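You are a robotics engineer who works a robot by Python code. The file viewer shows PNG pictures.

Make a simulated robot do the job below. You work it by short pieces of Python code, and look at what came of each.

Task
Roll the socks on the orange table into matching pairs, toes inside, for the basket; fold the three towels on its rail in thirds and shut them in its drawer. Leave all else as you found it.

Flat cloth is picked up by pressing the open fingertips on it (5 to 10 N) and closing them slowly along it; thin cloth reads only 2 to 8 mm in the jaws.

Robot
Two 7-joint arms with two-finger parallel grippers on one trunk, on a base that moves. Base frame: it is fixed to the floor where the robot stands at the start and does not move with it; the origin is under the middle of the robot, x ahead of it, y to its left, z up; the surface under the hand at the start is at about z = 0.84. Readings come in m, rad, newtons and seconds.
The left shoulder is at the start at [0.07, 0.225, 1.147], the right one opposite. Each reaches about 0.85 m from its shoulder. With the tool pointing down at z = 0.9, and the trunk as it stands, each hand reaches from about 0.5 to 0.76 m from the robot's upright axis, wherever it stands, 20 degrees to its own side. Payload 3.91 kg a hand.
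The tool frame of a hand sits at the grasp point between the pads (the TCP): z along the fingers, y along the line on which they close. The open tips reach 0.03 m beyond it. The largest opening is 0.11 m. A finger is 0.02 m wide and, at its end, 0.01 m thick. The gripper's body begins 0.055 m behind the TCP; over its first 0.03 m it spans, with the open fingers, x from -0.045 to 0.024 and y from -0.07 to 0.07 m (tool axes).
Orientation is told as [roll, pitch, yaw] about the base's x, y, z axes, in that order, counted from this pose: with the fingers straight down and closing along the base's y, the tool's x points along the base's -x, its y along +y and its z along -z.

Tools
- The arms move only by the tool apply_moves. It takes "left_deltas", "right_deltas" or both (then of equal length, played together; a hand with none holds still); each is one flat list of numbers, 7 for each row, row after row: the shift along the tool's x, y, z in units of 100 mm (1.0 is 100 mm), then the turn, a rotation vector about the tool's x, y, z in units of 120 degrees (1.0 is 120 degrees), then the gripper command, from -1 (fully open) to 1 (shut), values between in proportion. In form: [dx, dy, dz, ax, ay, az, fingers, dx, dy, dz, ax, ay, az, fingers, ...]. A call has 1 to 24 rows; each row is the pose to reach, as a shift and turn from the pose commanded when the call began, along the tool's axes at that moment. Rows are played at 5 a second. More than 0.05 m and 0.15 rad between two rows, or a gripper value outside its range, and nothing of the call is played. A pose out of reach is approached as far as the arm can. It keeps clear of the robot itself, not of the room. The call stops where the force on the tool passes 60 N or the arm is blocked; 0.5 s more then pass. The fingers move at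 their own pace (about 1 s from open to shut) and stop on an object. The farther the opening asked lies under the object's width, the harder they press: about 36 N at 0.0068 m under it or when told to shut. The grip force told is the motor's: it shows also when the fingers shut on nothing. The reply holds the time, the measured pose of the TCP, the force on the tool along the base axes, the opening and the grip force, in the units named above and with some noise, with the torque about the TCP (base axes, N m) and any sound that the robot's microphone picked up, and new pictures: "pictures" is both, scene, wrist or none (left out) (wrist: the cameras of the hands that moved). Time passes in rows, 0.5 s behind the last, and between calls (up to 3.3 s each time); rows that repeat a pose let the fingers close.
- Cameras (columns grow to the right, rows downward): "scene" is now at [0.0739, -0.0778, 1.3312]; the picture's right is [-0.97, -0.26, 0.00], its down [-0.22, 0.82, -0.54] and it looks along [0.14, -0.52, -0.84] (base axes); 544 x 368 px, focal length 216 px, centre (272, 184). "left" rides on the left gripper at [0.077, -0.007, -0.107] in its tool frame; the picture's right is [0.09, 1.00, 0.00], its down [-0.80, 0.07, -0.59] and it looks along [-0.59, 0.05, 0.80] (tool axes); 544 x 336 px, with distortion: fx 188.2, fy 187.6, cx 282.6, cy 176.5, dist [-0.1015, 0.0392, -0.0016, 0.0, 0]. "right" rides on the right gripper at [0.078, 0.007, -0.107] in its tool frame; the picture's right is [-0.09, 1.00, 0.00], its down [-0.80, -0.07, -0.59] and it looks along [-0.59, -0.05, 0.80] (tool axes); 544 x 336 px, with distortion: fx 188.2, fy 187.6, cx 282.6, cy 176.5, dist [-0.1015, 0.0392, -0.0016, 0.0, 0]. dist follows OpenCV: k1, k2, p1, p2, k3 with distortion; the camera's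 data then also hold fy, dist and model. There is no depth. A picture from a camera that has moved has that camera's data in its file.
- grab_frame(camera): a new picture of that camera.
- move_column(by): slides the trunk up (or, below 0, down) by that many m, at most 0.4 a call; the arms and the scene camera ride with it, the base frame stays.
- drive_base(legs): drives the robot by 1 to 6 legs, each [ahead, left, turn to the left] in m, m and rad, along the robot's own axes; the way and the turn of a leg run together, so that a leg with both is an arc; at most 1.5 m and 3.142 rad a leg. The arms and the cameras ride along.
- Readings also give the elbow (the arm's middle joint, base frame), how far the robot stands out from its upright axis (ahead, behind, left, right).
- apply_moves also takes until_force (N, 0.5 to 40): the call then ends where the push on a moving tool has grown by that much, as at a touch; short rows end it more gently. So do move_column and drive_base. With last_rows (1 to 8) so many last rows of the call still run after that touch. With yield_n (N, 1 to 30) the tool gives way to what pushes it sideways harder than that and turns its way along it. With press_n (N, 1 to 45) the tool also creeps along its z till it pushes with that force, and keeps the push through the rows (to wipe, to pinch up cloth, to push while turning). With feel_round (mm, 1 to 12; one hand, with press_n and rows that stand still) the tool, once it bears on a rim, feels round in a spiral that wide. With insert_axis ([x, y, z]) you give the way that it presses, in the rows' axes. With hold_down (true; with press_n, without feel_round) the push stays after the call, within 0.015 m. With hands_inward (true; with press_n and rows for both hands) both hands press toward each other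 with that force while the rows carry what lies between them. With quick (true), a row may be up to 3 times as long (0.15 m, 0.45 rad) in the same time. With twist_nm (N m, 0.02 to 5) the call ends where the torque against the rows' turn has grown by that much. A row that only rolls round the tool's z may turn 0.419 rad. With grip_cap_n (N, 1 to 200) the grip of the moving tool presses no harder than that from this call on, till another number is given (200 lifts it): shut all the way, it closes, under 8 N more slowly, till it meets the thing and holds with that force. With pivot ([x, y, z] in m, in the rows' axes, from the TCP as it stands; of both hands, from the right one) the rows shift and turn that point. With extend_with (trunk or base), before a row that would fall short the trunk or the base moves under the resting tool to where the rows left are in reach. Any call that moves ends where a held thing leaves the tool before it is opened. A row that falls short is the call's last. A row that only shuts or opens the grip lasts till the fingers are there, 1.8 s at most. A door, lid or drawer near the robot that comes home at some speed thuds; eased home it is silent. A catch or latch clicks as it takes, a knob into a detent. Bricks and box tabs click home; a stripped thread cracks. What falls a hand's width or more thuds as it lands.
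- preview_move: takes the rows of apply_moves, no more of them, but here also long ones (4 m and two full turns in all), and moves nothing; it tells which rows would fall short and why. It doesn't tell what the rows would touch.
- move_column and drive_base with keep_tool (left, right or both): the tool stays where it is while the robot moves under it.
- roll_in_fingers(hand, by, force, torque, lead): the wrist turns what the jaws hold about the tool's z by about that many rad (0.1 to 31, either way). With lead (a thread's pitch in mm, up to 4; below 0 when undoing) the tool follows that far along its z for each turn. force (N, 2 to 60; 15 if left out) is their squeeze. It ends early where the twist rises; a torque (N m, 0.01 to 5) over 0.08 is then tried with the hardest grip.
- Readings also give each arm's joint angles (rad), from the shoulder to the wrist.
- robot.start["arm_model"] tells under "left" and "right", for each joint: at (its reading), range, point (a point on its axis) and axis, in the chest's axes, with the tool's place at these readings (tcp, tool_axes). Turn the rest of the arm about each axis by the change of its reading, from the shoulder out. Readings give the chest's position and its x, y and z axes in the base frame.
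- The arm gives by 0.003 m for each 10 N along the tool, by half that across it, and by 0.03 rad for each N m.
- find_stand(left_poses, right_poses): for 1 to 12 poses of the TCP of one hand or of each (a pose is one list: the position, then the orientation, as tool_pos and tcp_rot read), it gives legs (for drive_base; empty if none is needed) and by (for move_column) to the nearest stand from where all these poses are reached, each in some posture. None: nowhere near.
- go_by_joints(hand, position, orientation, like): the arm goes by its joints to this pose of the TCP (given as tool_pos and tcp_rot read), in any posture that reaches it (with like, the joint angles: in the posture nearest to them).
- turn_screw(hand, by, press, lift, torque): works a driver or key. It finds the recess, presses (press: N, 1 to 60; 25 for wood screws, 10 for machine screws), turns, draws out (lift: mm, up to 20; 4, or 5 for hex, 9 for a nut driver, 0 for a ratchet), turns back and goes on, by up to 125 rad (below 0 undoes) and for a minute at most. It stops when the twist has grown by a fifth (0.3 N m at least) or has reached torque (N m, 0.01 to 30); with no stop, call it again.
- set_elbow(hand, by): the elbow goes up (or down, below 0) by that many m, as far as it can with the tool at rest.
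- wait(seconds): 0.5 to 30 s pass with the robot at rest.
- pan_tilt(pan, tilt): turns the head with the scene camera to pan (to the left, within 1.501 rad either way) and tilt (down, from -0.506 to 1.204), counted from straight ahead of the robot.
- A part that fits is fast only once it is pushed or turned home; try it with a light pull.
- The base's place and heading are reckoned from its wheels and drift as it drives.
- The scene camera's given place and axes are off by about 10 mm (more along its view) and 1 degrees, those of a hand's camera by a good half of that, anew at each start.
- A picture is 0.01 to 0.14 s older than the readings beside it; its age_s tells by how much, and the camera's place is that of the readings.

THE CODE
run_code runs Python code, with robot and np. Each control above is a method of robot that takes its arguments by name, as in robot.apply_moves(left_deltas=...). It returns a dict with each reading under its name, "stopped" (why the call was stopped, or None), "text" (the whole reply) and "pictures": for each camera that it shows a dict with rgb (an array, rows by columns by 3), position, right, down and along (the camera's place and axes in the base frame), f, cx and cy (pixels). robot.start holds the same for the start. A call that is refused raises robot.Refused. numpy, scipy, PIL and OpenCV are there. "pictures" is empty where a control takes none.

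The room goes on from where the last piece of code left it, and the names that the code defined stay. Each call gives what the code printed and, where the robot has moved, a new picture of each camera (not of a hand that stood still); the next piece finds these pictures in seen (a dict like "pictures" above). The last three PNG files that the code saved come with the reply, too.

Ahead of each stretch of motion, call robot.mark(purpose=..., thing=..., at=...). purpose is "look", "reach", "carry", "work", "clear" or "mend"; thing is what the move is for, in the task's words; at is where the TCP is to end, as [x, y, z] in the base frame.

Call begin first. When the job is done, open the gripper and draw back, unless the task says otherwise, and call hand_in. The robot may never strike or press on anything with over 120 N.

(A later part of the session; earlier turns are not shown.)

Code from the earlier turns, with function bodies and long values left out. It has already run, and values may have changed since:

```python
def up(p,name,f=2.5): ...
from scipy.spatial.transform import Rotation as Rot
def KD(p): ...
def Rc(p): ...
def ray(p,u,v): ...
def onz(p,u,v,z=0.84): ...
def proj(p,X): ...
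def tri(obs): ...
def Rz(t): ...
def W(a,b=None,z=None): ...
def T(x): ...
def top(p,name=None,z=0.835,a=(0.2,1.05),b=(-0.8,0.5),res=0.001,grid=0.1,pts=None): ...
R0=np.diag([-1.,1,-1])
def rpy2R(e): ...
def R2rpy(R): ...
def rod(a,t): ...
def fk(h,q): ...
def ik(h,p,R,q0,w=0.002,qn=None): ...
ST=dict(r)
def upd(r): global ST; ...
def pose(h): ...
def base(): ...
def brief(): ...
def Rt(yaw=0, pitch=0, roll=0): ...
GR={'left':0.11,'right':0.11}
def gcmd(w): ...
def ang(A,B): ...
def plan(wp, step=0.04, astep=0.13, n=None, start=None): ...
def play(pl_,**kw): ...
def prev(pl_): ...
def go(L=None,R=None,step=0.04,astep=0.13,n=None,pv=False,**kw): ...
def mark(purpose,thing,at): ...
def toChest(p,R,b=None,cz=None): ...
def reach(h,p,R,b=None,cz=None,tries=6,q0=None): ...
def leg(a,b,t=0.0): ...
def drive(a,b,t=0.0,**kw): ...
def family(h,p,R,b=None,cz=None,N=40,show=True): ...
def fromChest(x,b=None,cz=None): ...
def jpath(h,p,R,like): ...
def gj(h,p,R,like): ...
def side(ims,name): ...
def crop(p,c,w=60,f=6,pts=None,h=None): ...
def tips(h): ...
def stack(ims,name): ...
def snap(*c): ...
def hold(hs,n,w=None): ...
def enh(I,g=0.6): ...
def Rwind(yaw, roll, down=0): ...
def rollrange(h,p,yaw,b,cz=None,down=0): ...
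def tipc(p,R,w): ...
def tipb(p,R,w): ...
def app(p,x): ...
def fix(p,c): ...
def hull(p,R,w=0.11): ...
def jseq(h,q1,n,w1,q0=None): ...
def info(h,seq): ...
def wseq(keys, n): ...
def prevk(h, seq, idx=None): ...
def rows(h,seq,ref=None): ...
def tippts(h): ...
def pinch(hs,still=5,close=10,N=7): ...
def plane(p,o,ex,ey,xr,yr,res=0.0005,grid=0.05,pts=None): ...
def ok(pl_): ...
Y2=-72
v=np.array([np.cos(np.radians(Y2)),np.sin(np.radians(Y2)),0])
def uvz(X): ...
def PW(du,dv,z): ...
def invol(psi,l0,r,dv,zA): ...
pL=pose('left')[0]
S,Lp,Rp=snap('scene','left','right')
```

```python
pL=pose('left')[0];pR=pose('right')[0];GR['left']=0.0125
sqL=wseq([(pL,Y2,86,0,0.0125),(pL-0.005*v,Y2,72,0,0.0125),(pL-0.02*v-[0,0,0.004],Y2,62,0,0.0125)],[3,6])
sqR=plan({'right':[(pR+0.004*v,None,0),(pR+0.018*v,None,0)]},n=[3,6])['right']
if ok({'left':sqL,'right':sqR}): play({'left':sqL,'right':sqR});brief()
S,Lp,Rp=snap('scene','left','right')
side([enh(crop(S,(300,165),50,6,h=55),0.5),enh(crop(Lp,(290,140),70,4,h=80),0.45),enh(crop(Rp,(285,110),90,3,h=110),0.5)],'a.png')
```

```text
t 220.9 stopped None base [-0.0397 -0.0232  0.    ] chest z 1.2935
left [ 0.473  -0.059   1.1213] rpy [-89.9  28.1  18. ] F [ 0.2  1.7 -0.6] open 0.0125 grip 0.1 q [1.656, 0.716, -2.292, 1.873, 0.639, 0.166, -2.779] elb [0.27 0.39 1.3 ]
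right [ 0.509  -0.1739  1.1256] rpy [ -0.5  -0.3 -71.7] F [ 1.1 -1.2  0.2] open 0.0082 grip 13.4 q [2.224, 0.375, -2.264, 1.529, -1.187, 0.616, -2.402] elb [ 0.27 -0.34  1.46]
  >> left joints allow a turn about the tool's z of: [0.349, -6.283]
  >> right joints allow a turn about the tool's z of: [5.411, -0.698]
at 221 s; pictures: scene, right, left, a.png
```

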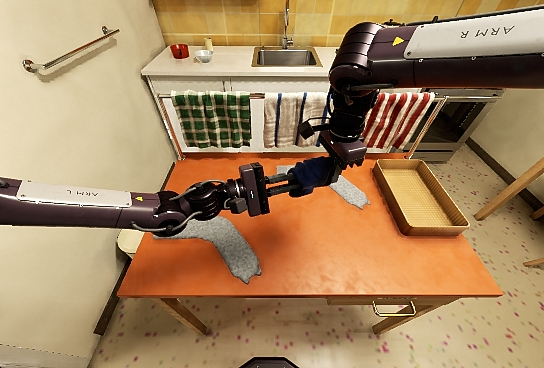

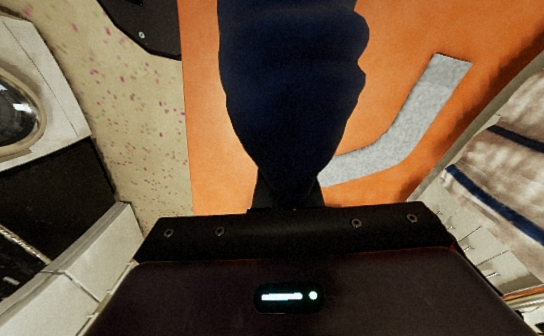

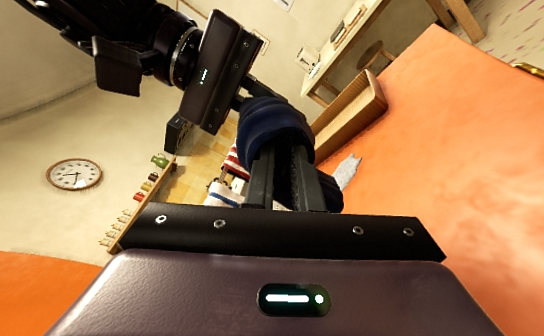

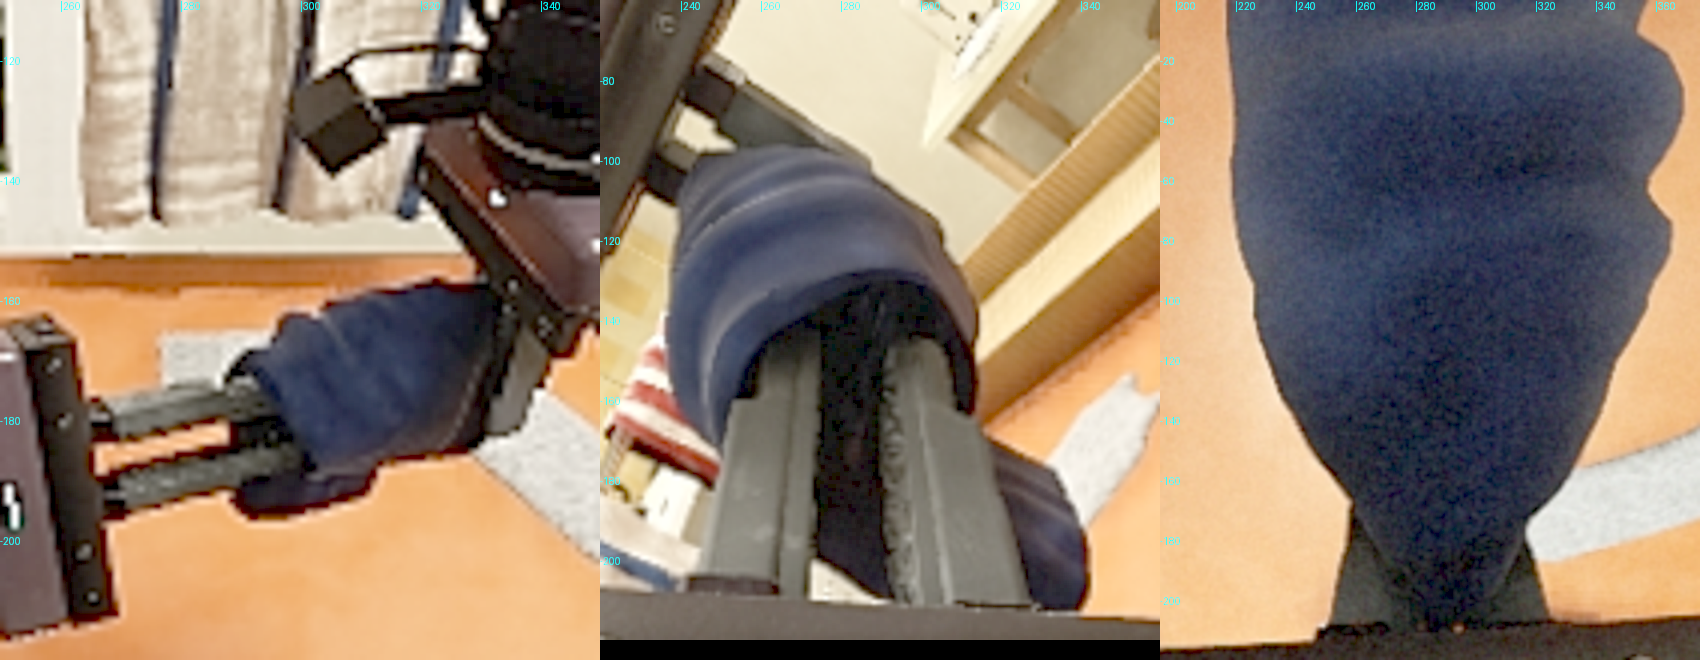

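```python
pL=pose('left')[0];pR=pose('right')[0]
sqL=wseq([(pL,Y2,62,0,0.0125),(pL-0.035*v-[0,0,0.006],Y2,50,0,0.0125),(pL-0.065*v-[0,0,0.01],Y2,20,8,0.05)],[5,5])
sqR=plan({'right':[(pR+0.03*v,None,0)]},n=[10])['right']
if ok({'left':sqL,'right':sqR}): play({'left':sqL,'right':sqR});brief()
S,Lp,Rp=snap('scene','left','right')
side([enh(crop(S,(330,165),45,6,h=55),0.45),enh(crop(Lp,(275,120),55,6,h=60),0.4)],'a.png')
top(S,'b.png',z=0.848,a=(0.4,0.95),b=(-0.8,0.05),res=0.0007,grid=0.05)
```

```text
t 224.7 stopped None base [-0.0397 -0.0232  0.    ] chest z 1.2929
left [0.4531 0.0024 1.1118] rpy [-67.   68.6  39.4] F [-1.3 -0.9 -2.6] open 0.0498 grip 0.2 q [1.63, 1.016, -2.147, 2.021, 0.288, 0.272, -2.164] elb [0.21 0.45 1.29]
right [ 0.5179 -0.2027  1.1259] rpy [ -0.5  -0.3 -71.7] F [ 0.7 -1.6 -0.1] open 0.0082 grip 13.6 q [2.234, 0.41, -2.309, 1.501, -1.189, 0.625, -2.477] elb [ 0.27 -0.35  1.46]
  >> left joints allow a turn about the tool's z of: [0.873, -5.411]
  >> right joints allow a turn about the tool's z of: [5.585, -0.698]
at 225 s; pictures: scene, right, left, a.png, b.png
```

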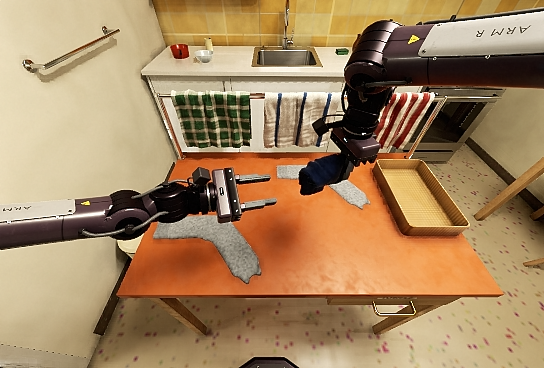

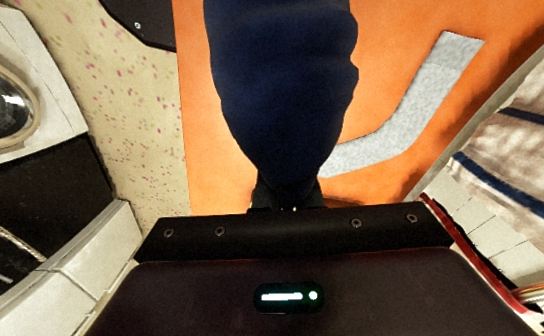

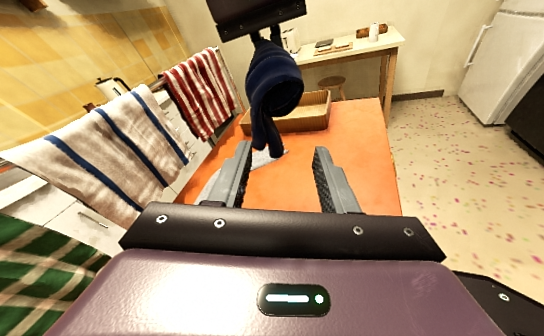

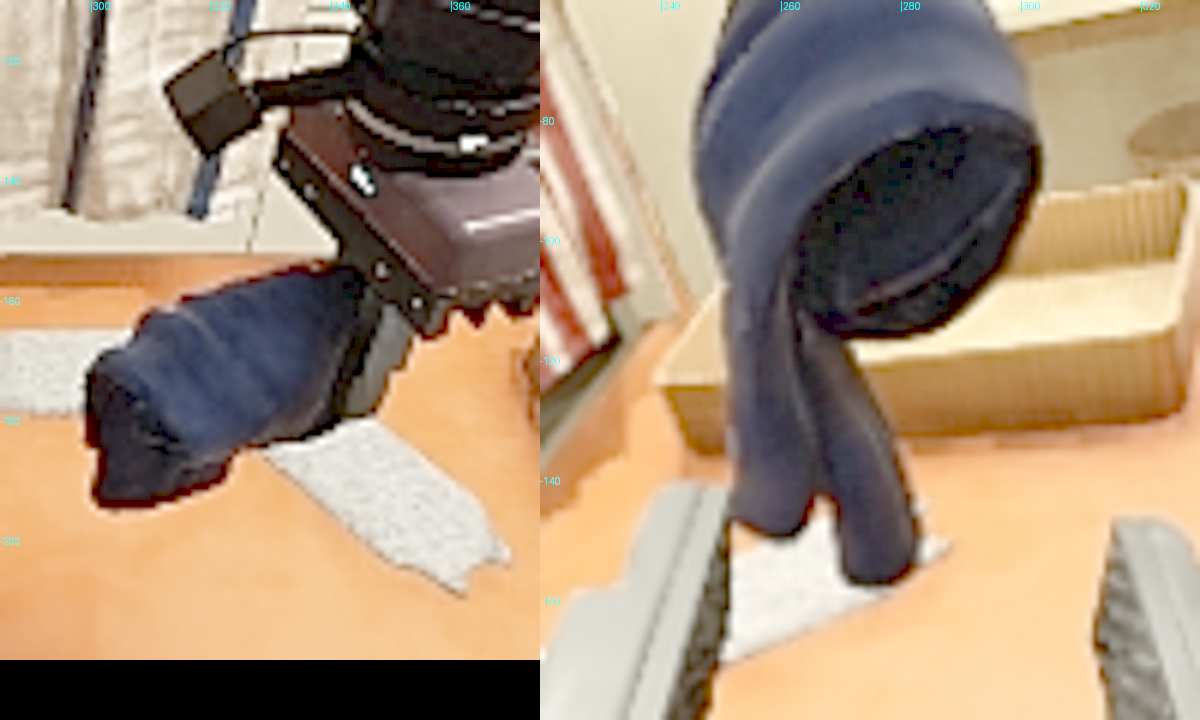

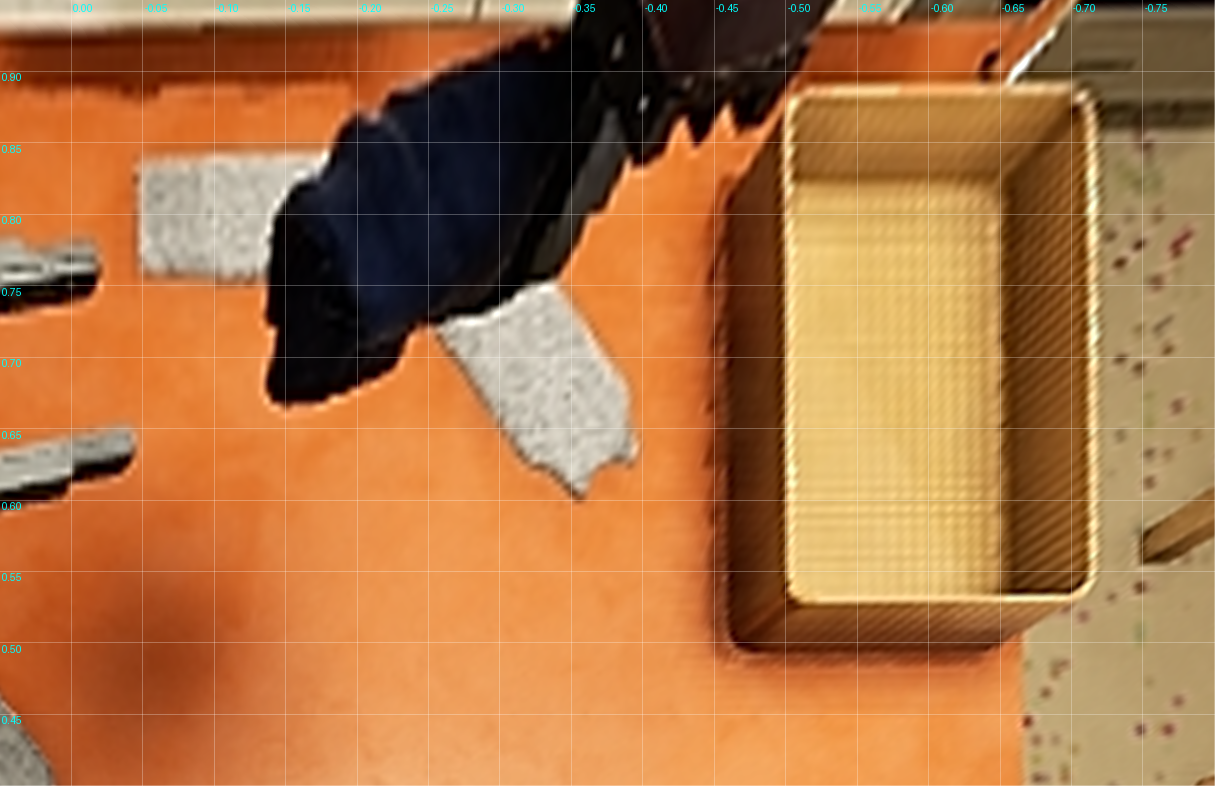

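```python
bb=(0.10,-0.22,0)
print(reach('left',(0.785,-0.085,0.874),Rt(180,22),bb,1.293,q0=[1.6,0.3,-2.1,1,-0.9,0.2,-0.8],tries=1))
print(reach('right',(0.655,-0.355,0.872),Rt(-55),bb,1.293,q0=[1.8,0.3,-2.1,1.4,-0.9,0.2,-2.5],tries=1))
print(reach('right',(0.74,-0.595,0.885),Rt(0,-30)@R0@Rt(-90),bb,1.293,q0=[1.8,0.3,-2.1,1.4,-0.9,0.2,-2.5],tries=1))
mark('carry','blue sock roll to the basket',(0.657,-0.40,1.126))
r=drive(0.10,-0.22);brief()
S,Lp,Rp=snap('scene','left','right')
top(S,'b.png',z=0.846,a=(0.28,0.98),b=(-0.8,0.2),res=0.0008,grid=0.05)
```

```text
(array([ 1.4639,  0.1743, -2.1483,  0.8406, -0.7711,  0.0217, -0.7483]), np.float64(4.622982231030371e-07))
(array([ 1.6277,  0.2527, -2.301 ,  1.2204, -0.9007,  0.284 , -2.7075]), np.float64(7.31347623252392e-07))
(array([ 1.5835,  0.8254, -2.2838,  1.2487, -0.441 , -0.0448, -2.6056]), np.float64(1.0033849852616233e-06))
t 231.9 stopped None base [ 0.1055 -0.2206  0.005 ] chest z 1.2929
left [ 0.5909 -0.1923  1.1115] rpy [-67.6  68.7  39.3] F [-0.6 -0.6 -1. ] open 0.0498 grip 0.2 q [1.625, 1.014, -2.145, 2.018, 0.293, 0.272, -2.164] elb [0.34 0.25 1.29]
right [ 0.6562 -0.3966  1.1254] rpy [ -0.4  -0.4 -71.6] F [ 1.1 -1.8 -1.1] open 0.0082 grip 13.4 q [2.234, 0.414, -2.309, 1.506, -1.187, 0.621, -2.473] elb [ 0.4  -0.55  1.46]
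at 232 s; pictures: scene, right, left, b.png
```

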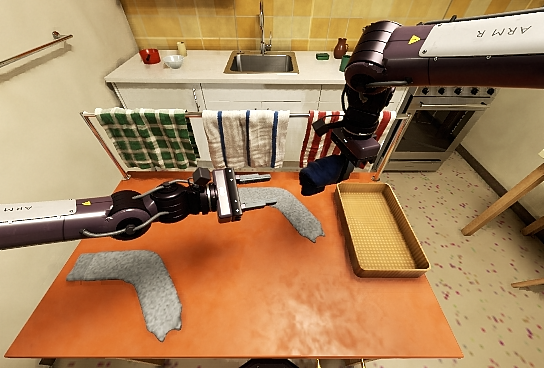

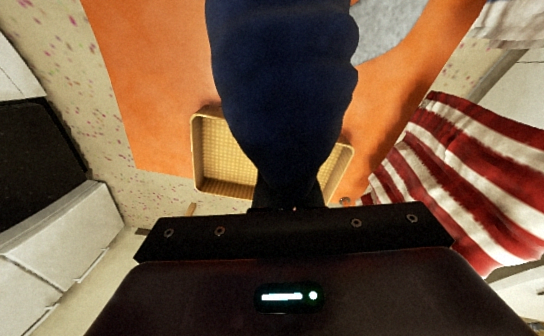

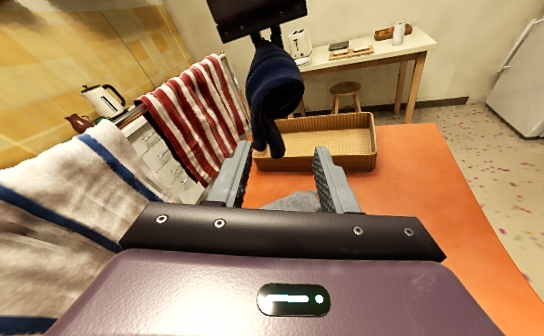

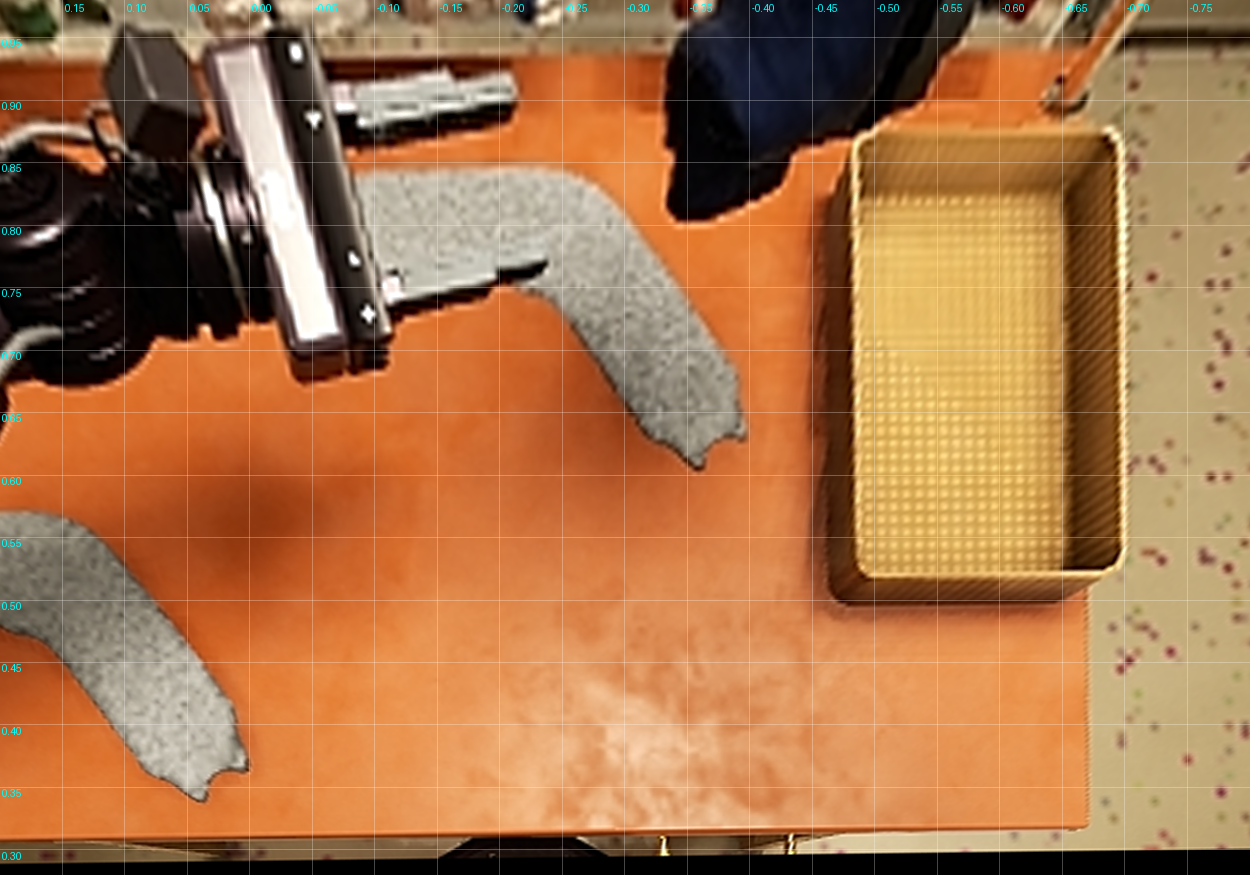

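```python
def Ry(d): return Rot.from_euler('y',d,degrees=True).as_matrix()
def Rx(d): return Rot.from_euler('x',d,degrees=True).as_matrix()
Rb=lambda t:Ry(-t)@Rt(-90)
Rw=[((0.635,-0.56,1.03),Ry(-10)@Rt(-84),0),((0.635,-0.595,0.96),Rb(12),0),((0.69,-0.595,0.91),Rb(20),0),((0.735,-0.595,0.888),Rb(32),0)]
Lw=[((0.66,-0.12,1.06),Rwind(-60,-25,45),0.05),((0.72,-0.095,1.0),Rwind(-35,-25,62),0.05),((0.75,-0.087,0.965),Rt(180,22),0.05),((0.765,-0.087,0.94),Rt(180,22),0.05)]
pl_=plan({'left':Lw,'right':Rw},n=[8,5,5,5]);info('left',pl_['left']);info('right',pl_['right'])
mark('carry','blue sock roll into the basket',Rw[-1][0])
if ok(pl_): play(pl_);brief()
S,Lp,Rp=snap('scene','left','right')
side([enh(crop(S,(370,205),50,6,h=55),0.5),enh(crop(Rp,(285,110),100,3,h=110),0.5)],'a.png')
```

```text
left 24 max step 0.02 max turn 0.121 lowest 0.908
right 24 max step 0.026 max turn 0.042 lowest 0.857
t 238.0 stopped None base [ 0.1055 -0.2206  0.005 ] chest z 1.293
left [ 0.7651 -0.0864  0.9409] rpy [ -0.1  22.  179.9] F [-1.2 -0.1 -1.7] open 0.0498 grip 0.0 q [1.649, 0.311, -2.108, 1.171, -0.88, -0.045, -0.651] elb [0.46 0.08 1.31]
right [ 0.735  -0.595   0.8876] rpy [ 32.    0.1 -89.9] F [ 0.5 -2.6 -2.2] open 0.0078 grip 12.4 q [1.55, 0.932, -2.178, 1.347, -0.454, -0.136, -2.686] elb [ 0.37 -0.67  1.28]
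  >> left joints allow a turn about the tool's z of: [2.618, -6.283]
  >> right joints allow a turn about the tool's z of: [6.283, -0.524]
at 238 s; pictures: scene, right, left, a.png
```

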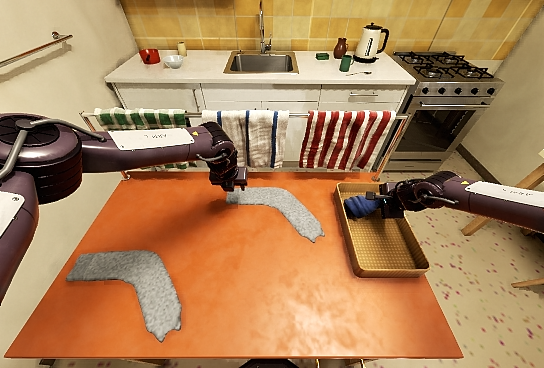

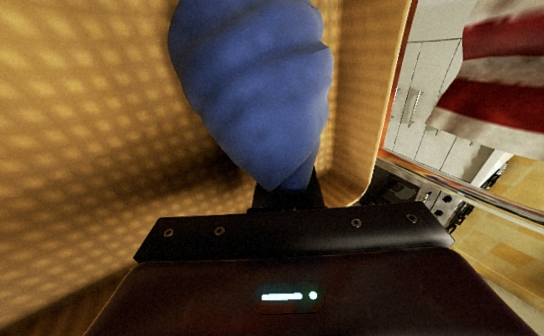

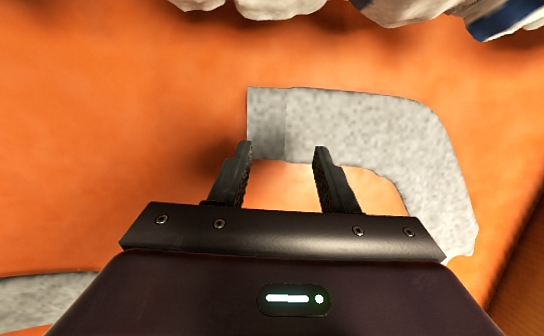

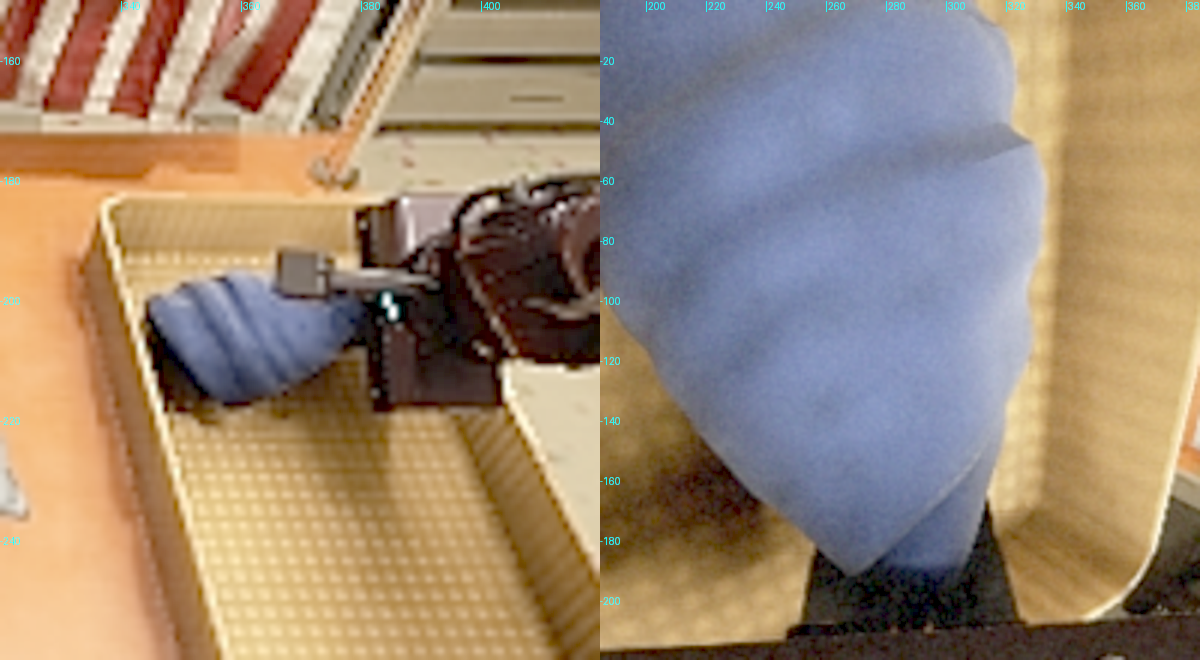

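```python
pR=pose('right')[0]
mark('clear','blue sock roll',(0.70,-0.59,0.98))
Rw=[(pR+[0,-0.002,0.004],Rb(28),0.045),(pR+[-0.002,-0.004,0.012],Rb(24),0.055),((0.705,-0.595,0.975),Rb(15),0.06)]
go(R=Rw,n=[3,2,3],grip_cap_n=200)
mark('reach','toe of the far grey sock',(0.657,-0.347,0.91))
go(R=[((0.67,-0.47,0.985),Rt(-70),0.045),((0.657,-0.35,0.915),Rt(-53),0.036)],step=0.04);brief()
S,Lp,Rp=snap('scene','left','right')
side([enh(crop(S,(370,205),40,8,h=40),0.5),top(Rp,z=0.846,a=(0.56,0.78),b=(-0.44,-0.22),res=0.0004,grid=0.05,pts=tippts('right'))],'a.png')
top(Lp,'b.png',z=0.846,a=(0.7,0.9),b=(-0.3,0.0),res=0.0004,grid=0.05,pts=tippts('left'))
```

```text
t 243.2 stopped None base [ 0.1055 -0.2206  0.005 ] chest z 1.2958
left [ 0.7654 -0.086   0.9404] rpy [ -0.1  21.9 179.9] F [-1.1  0.9 -2.5] open 0.0498 grip 0.0 q [1.644, 0.307, -2.11, 1.166, -0.874, -0.047, -0.651] elb [0.46 0.08 1.31]
right [ 0.6568 -0.3491  0.9135] rpy [  0.1  -0.4 -53.1] F [ 0.7 -2.1 -0.6] open 0.0361 grip 0.0 q [1.662, 0.339, -2.143, 1.316, -1.061, 0.202, -2.772] elb [ 0.46 -0.53  1.31]
  >> right joints allow a turn about the tool's z of: [5.934, -0.349]
at 243 s; pictures: scene, right, a.png, b.png
```

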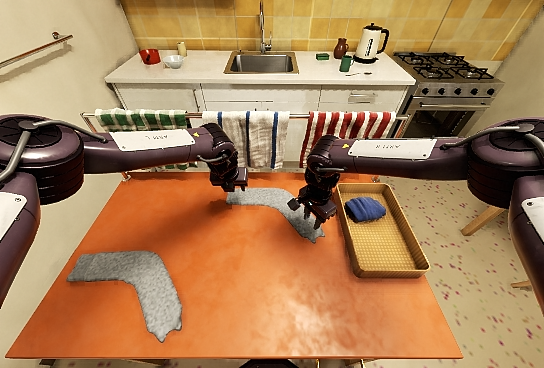

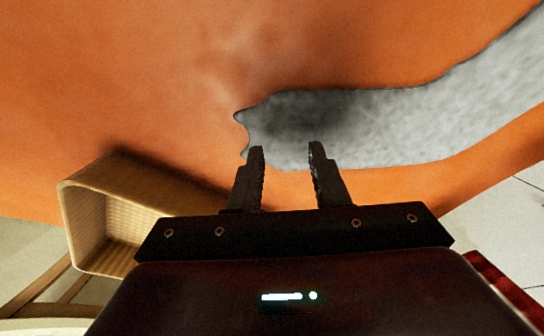

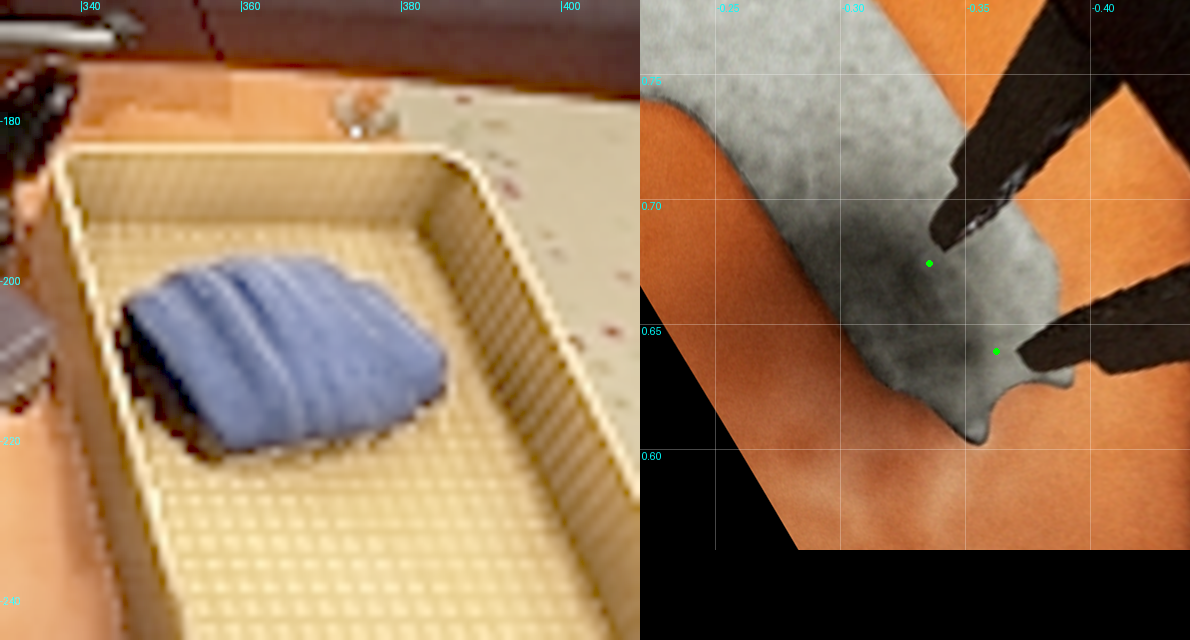

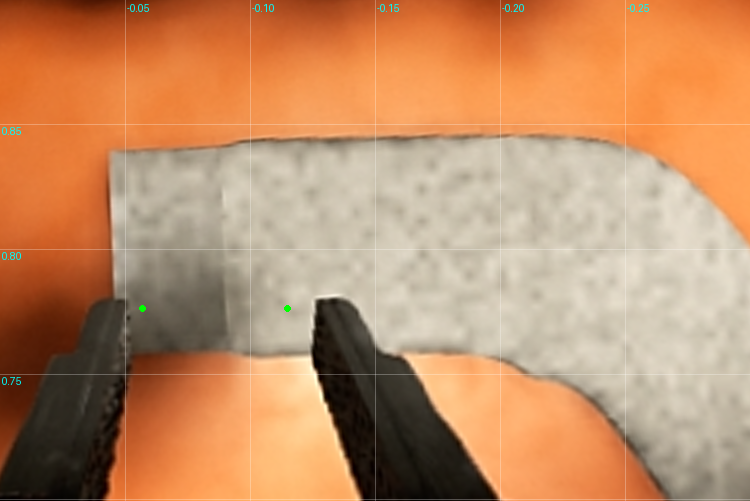

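```python
mark('reach','far grey sock',(0.659,-0.347,0.873))
go([((0.781,-0.076,0.888),None,0.036)],[((0.659,-0.346,0.886),None,0.036)],step=0.018)
pinch(['left','right'],still=5,close=7);brief()
pL=pose('left')[0];pR=pose('right')[0];print(np.linalg.norm(pL-pR))
if min(ST['left_opening'],ST['right_opening'])>0.0015:
    mark('carry','grey sock onto its mate',(0.56,-0.33,1.03))
    go([(pL+[-0.01,0,0.05],None,0),((0.695,-0.06,1.03),Rt(182,5),0)],[(pR+[-0.005,0.003,0.05],None,0),((0.565,-0.325,1.03),Rt(-53),0)],step=0.025,n=[3,None]);brief()
S,Lp,Rp=snap('scene','left','right')
enh(crop(S,(270,190),90,6,h=60),0.8).save('a.png')
```

```text
t 250.5 stopped None base [ 0.1055 -0.2206  0.005 ] chest z 1.2959
left [ 0.7886 -0.0774  0.8736] rpy [ -0.2  22.4 179.9] F [-1.1 -0.5  8.3] open 0.0032 grip 35.7 q [1.471, 0.192, -2.154, 0.866, -0.756, 0.007, -0.75] elb [0.47 0.05 1.25]
right [ 0.66   -0.3461  0.8721] rpy [  0.2  -0.4 -52.6] F [ 2.2 -0.8  5.6] open 0.0029 grip 36.2 q [1.571, 0.283, -2.175, 1.203, -0.995, 0.195, -2.808] elb [ 0.47 -0.51  1.28]
  >> left joints allow a turn about the tool's z of: [2.443, -6.283]
  >> right joints allow a turn about the tool's z of: [6.109, -0.349]
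0.29786617800616433
t 253.5 stopped None base [ 0.1055 -0.2206  0.005 ] chest z 1.2929
left [ 0.6958 -0.0591  1.0266] rpy [   0.1    4.7 -177.9] F [-0.7 -0.7 -1.8] open 0.0032 grip 36.5 q [1.815, 0.419, -1.997, 1.304, -1.258, 0.232, -0.649] elb [0.45 0.11 1.35]
right [ 0.564  -0.3247  1.0273] rpy [ -0.3  -0.1 -53.1] F [ 1.  -0.8 -0.4] open 0.0029 grip 36.1 q [1.923, 0.497, -2.009, 1.831, -1.241, 0.229, -2.477] elb [ 0.43 -0.57  1.38]
  >> left joints allow a turn about the tool's z of: [2.618, -3.665]
  >> right joints allow a turn about the tool's z of: [5.411, -0.524]
at 254 s; pictures: scene, right, left, a.png
```

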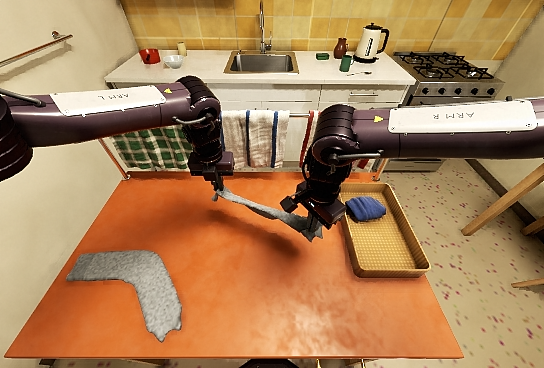

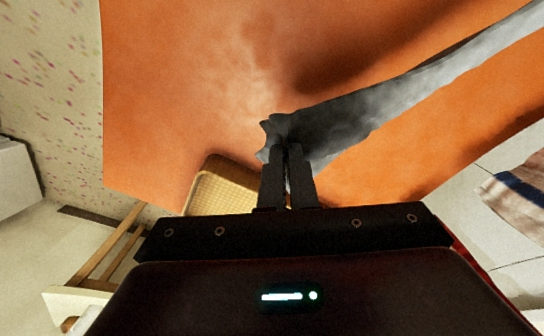

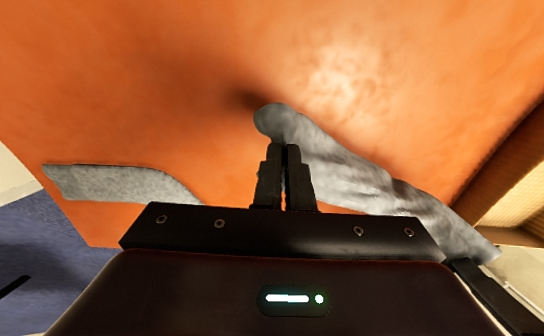

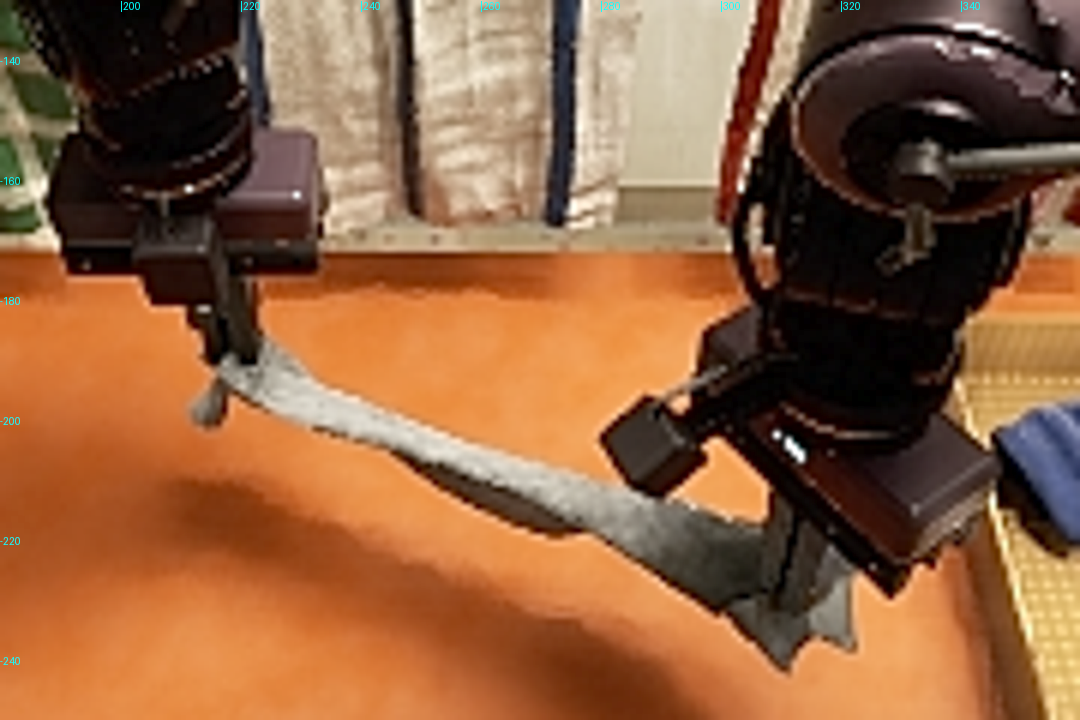

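```python
mark('carry','grey sock onto its mate',(0.477,0.0,1.027))
r=drive(0.012,0.103);brief()
S,Lp,Rp=snap('scene','left','right')
top(S,'a.png',z=0.846,a=(0.28,0.7),b=(-0.1,0.45),res=0.0005,grid=0.05)
```

```text
t 256.3 stopped None base [0.0056 0.1047 0.003 ] chest z 1.2929
left [0.5999 0.2628 1.0269] rpy [   0.1    4.8 -178.1] F [-0.4 -0.6 -0.9] open 0.0032 grip 35.7 q [1.817, 0.422, -1.997, 1.307, -1.258, 0.23, -0.649] elb [0.35 0.44 1.35]
right [ 0.4672 -0.0029  1.0276] rpy [ -0.3  -0.1 -53.2] F [ 0.3 -1.5 -0.8] open 0.0029 grip 35.8 q [1.923, 0.499, -2.009, 1.834, -1.241, 0.227, -2.477] elb [ 0.34 -0.25  1.38]
at 256 s; pictures: scene, right, left, a.png
```

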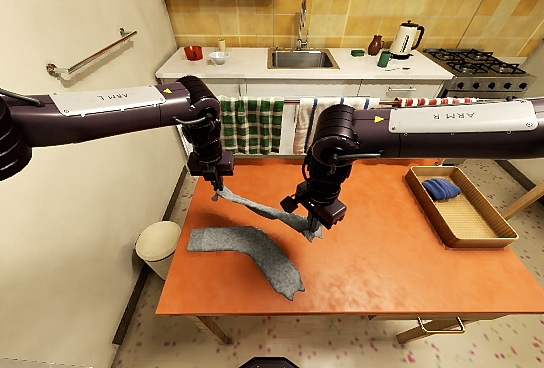

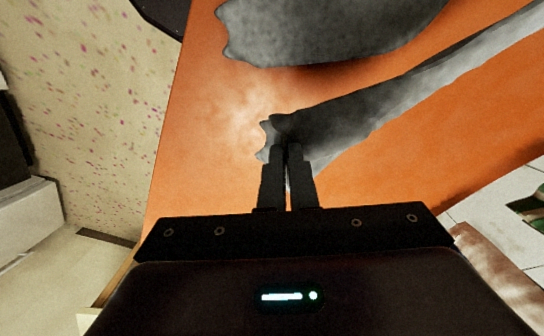

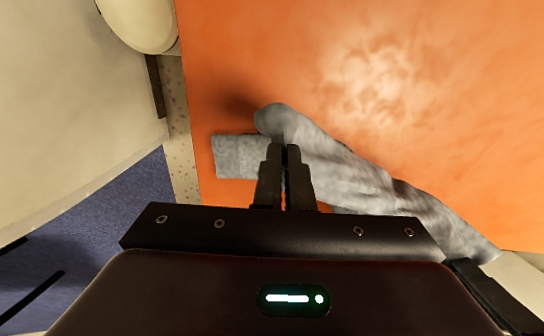

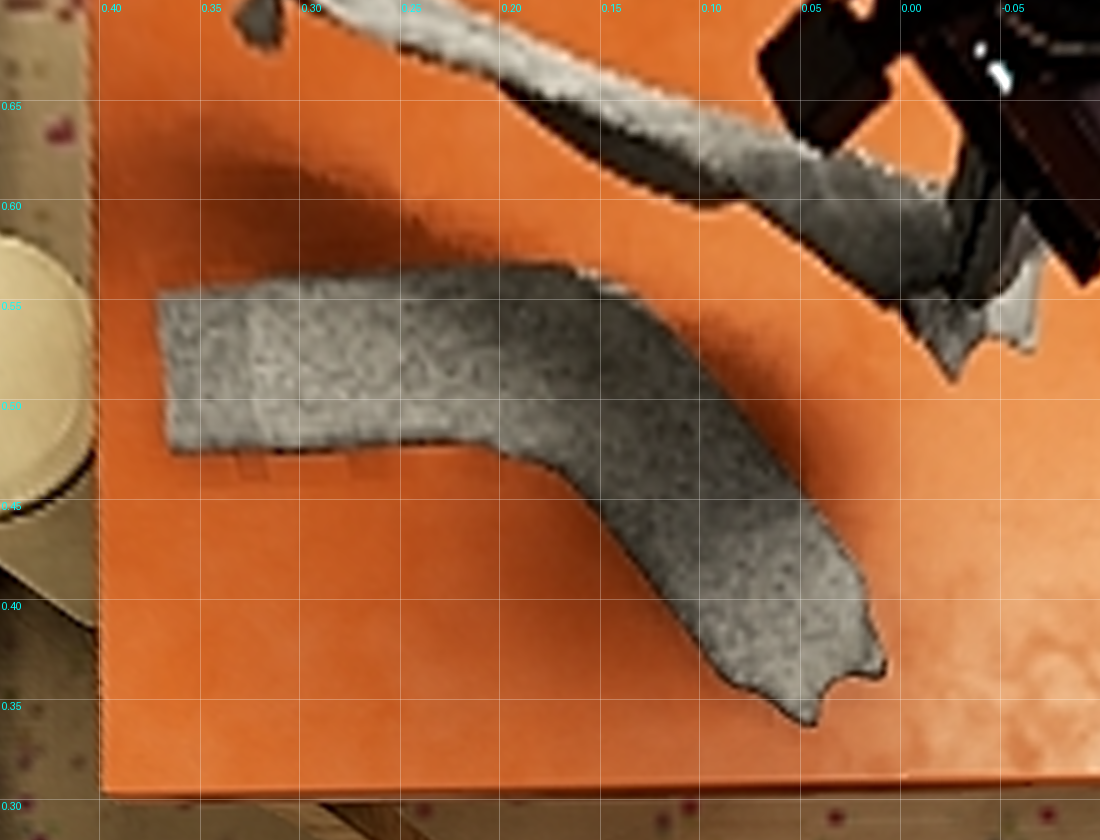

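```python
nn=np.array([0.89,-0.455,0]);Lf=np.array([0.514,0.305,0]);Rf=np.array([0.391,0.062,0])
def at(f,o,z): q=f+o*nn;q[2]=z;return q
prof=[(0.11,0.975),(0.09,0.945),(0.05,0.915),(0.015,0.895),(0.0,0.882)]
Lw=[(at(Lf,o,z),Rt(183,0),0) for o,z in prof];Rw=[(at(Rf,o,z),Rt(-50),0) for o,z in prof]
pl_=plan({'left':Lw,'right':Rw},step=0.02)
if ok(pl_): play(pl_);brief()
S,Lp,Rp=snap('scene','left','right')
side([top(S,z=0.848,a=(0.3,0.62),b=(-0.02,0.42),res=0.0006,grid=0.05),top(Lp,z=0.848,a=(0.42,0.62),b=(0.1,0.42),res=0.0006,grid=0.05)],'a.png')
```

```text
t 260.0 stopped None base [0.0057 0.1048 0.003 ] chest z 1.2929
left [0.5139 0.3047 0.8822] rpy [   0.    -0.3 -176.9] F [0.6 0.7 0. ] open 0.0032 grip 36.0 q [1.569, 0.6, -2.061, 1.499, -1.08, 0.031, -0.613] elb [0.33 0.49 1.28]
right [0.3924 0.0616 0.8819] rpy [ -0.1   0.3 -50.3] F [ 0.4 -1.6  0.4] open 0.0029 grip 36.1 q [1.593, 0.284, -2.098, 1.81, -1.054, -0.096, -2.339] elb [ 0.37 -0.19  1.29]
  >> left joints allow a turn about the tool's z of: [2.618, -3.84]
  >> right joints allow a turn about the tool's z of: [5.411, -0.873]
at 260 s; pictures: scene, right, left, a.png
```

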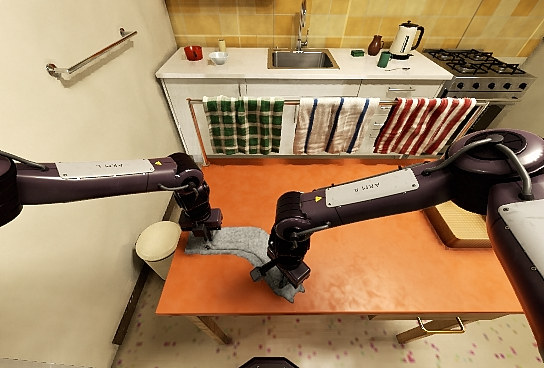

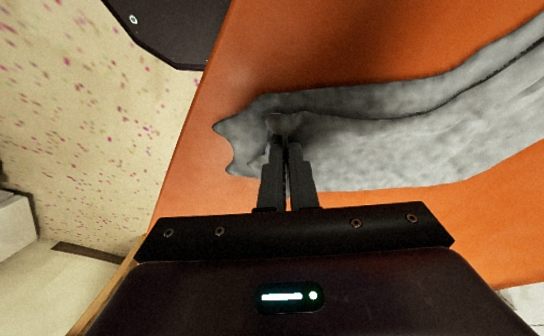

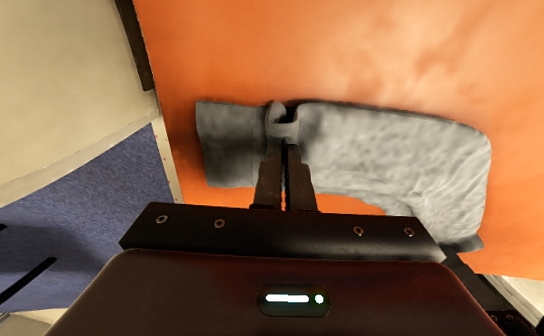

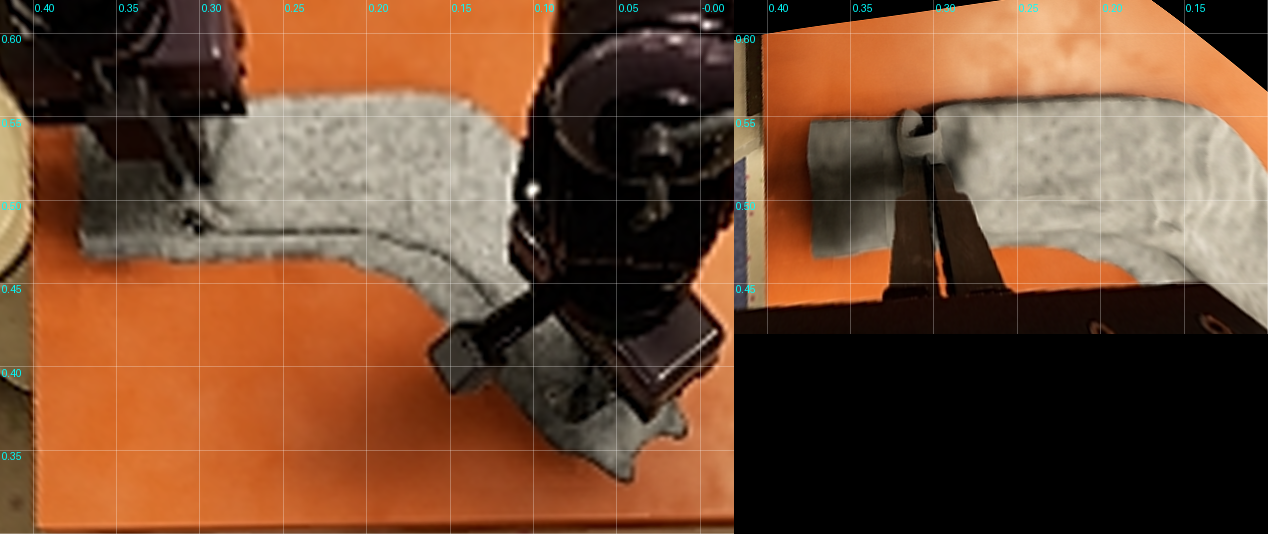

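```python
pL=pose('left')[0];pR=pose('right')[0];uf=np.array([0.76,0.65,0])
mark('clear','grey sock',(0.37,0.03,0.94))
go([((0.512,0.312,0.880),None,0),((0.511,0.338,0.881),None,0.052),((0.511,0.338,0.886),None,0.052),(None,None,0.052)],
   [((0.388,0.060,0.878),None,0),(np.array([0.388,0.060,0.878])-0.02*uf,None,0.04),(np.array([0.388,0.060,0.89])-0.02*uf,None,0.042),((0.38,0.0,0.96),Rt(-62),0.06)],n=[2,6,2,4]);brief()
S,Lp,Rp=snap('scene','left','right')
side([top(S,z=0.848,a=(0.3,0.62),b=(-0.02,0.42),res=0.0006,grid=0.05),top(Lp,z=0.848,a=(0.44,0.6),b=(0.2,0.42),res=0.0004,grid=0.05,pts=tippts('left'))],'a.png')
```

```text
t 263.4 stopped None base [0.0057 0.1048 0.003 ] chest z 1.2934
left [0.5111 0.3379 0.8856] rpy [   0.    -0.2 -176.9] F [0.5 0.5 0.1] open 0.0521 grip 0.0 q [1.607, 0.675, -2.112, 1.529, -1.056, 0.047, -0.661] elb [0.32 0.5  1.29]
right [0.3799 0.0004 0.9601] rpy [ -0.   -0.1 -61.6] F [ 0.9 -1.5 -0.3] open 0.0597 grip 0.0 q [1.773, 0.546, -2.039, 2.087, -1.173, -0.03, -2.138] elb [ 0.34 -0.26  1.34]
  >> left joints allow a turn about the tool's z of: [2.443, -3.84]
  >> right joints allow a turn about the tool's z of: [5.236, -0.873]
at 263 s; pictures: scene, right, left, a.png
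```

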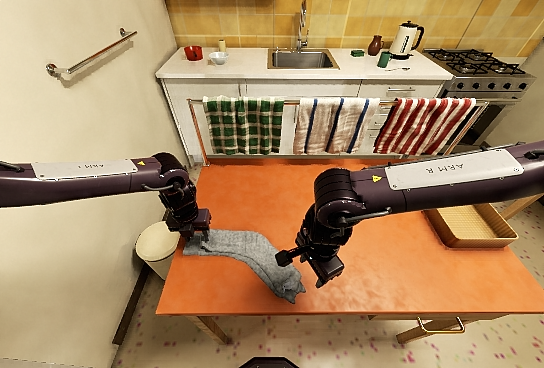

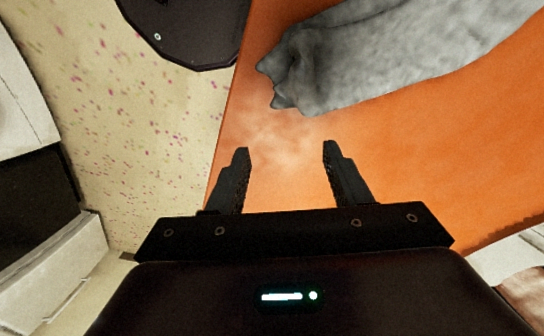

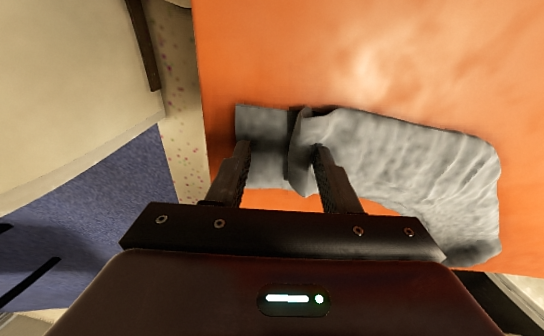

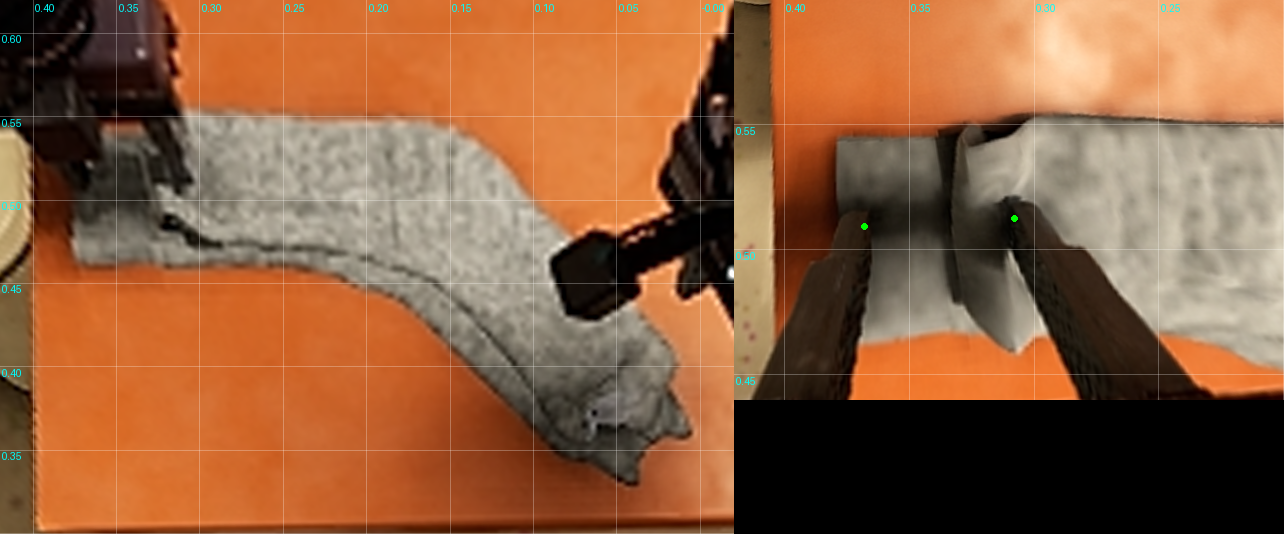

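```python
mark('reach','cuffs of the grey socks',(0.508,0.334,0.874))
go(L=[((0.508,0.334,0.882),None,0.056)],n=[2])
pinch(['left'],still=4,close=9);brief()
S,Lp,Rp=snap('scene','left','right')
enh(crop(Lp,(300,150),90,5,h=70),0.8).save('a.png')
Ym=72;vm=np.array([np.cos(np.radians(Ym)),np.sin(np.radians(Ym)),0]);um=np.array([vm[1],-vm[0],0])
pM=np.array([0.53,0.16,0])
def PM(du,dv,z): q=pM+du*um+dv*vm;q[2]=z;return q
def uvm(X): d=T(X)-pM;return np.array([d@um,d@vm,T(X)[2]])
for cz in [1.36,1.41]:
    print(reach('left',PM(0,0.06,1.35),Rt(255),cz=cz,q0=[2.3,0.4,-2.2,1.5,-1.2,0.8,0.7],tries=1),reach('right',PM(0,-0.005,1.02),Rwind(Ym,325,20),cz=cz,q0=[0.3,0.1,-0.3,1.7,-1.1,-0.3,2.9],tries=1))
```

```text
t 274.3 stopped None base [0.0057 0.1048 0.003 ] chest z 1.2935
left [0.509  0.3329 0.8757] rpy [   0.2    0.2 -176.9] F [-0.7 -1.2  7. ] open 0.0059 grip 36.0 q [1.581, 0.667, -2.107, 1.52, -1.035, 0.031, -0.66] elb [0.32 0.5  1.29]
right [ 0.3792 -0.0004  0.96  ] rpy [ -0.   -0.1 -61.6] F [ 1.1 -1.5  0. ] open 0.0597 grip 0.1 q [1.772, 0.545, -2.04, 2.086, -1.173, -0.028, -2.14] elb [ 0.34 -0.26  1.34]
  >> left joints allow a turn about the tool's z of: [2.443, -3.84]
(array([ 2.4721,  0.0918, -2.355 ,  1.2226, -1.3809,  1.0482,  0.5875]), np.float64(2.0660602934592387e-06)) (array([ 0.2785,  0.159 , -0.2939,  1.4647, -1.0592, -0.2137,  2.7624]), np.float64(4.92512945249877e-07))
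(array([ 2.3775,  0.1893, -2.2557,  1.3346, -1.3284,  0.8756,  0.7042]), np.float64(8.023005126914099e-07)) (array([ 0.2754,  0.1559, -0.3304,  1.3174, -0.9997, -0.1342,  2.634 ]), np.float64(9.361275348792941e-07))
at 274 s; pictures: scene, left, a.png
```

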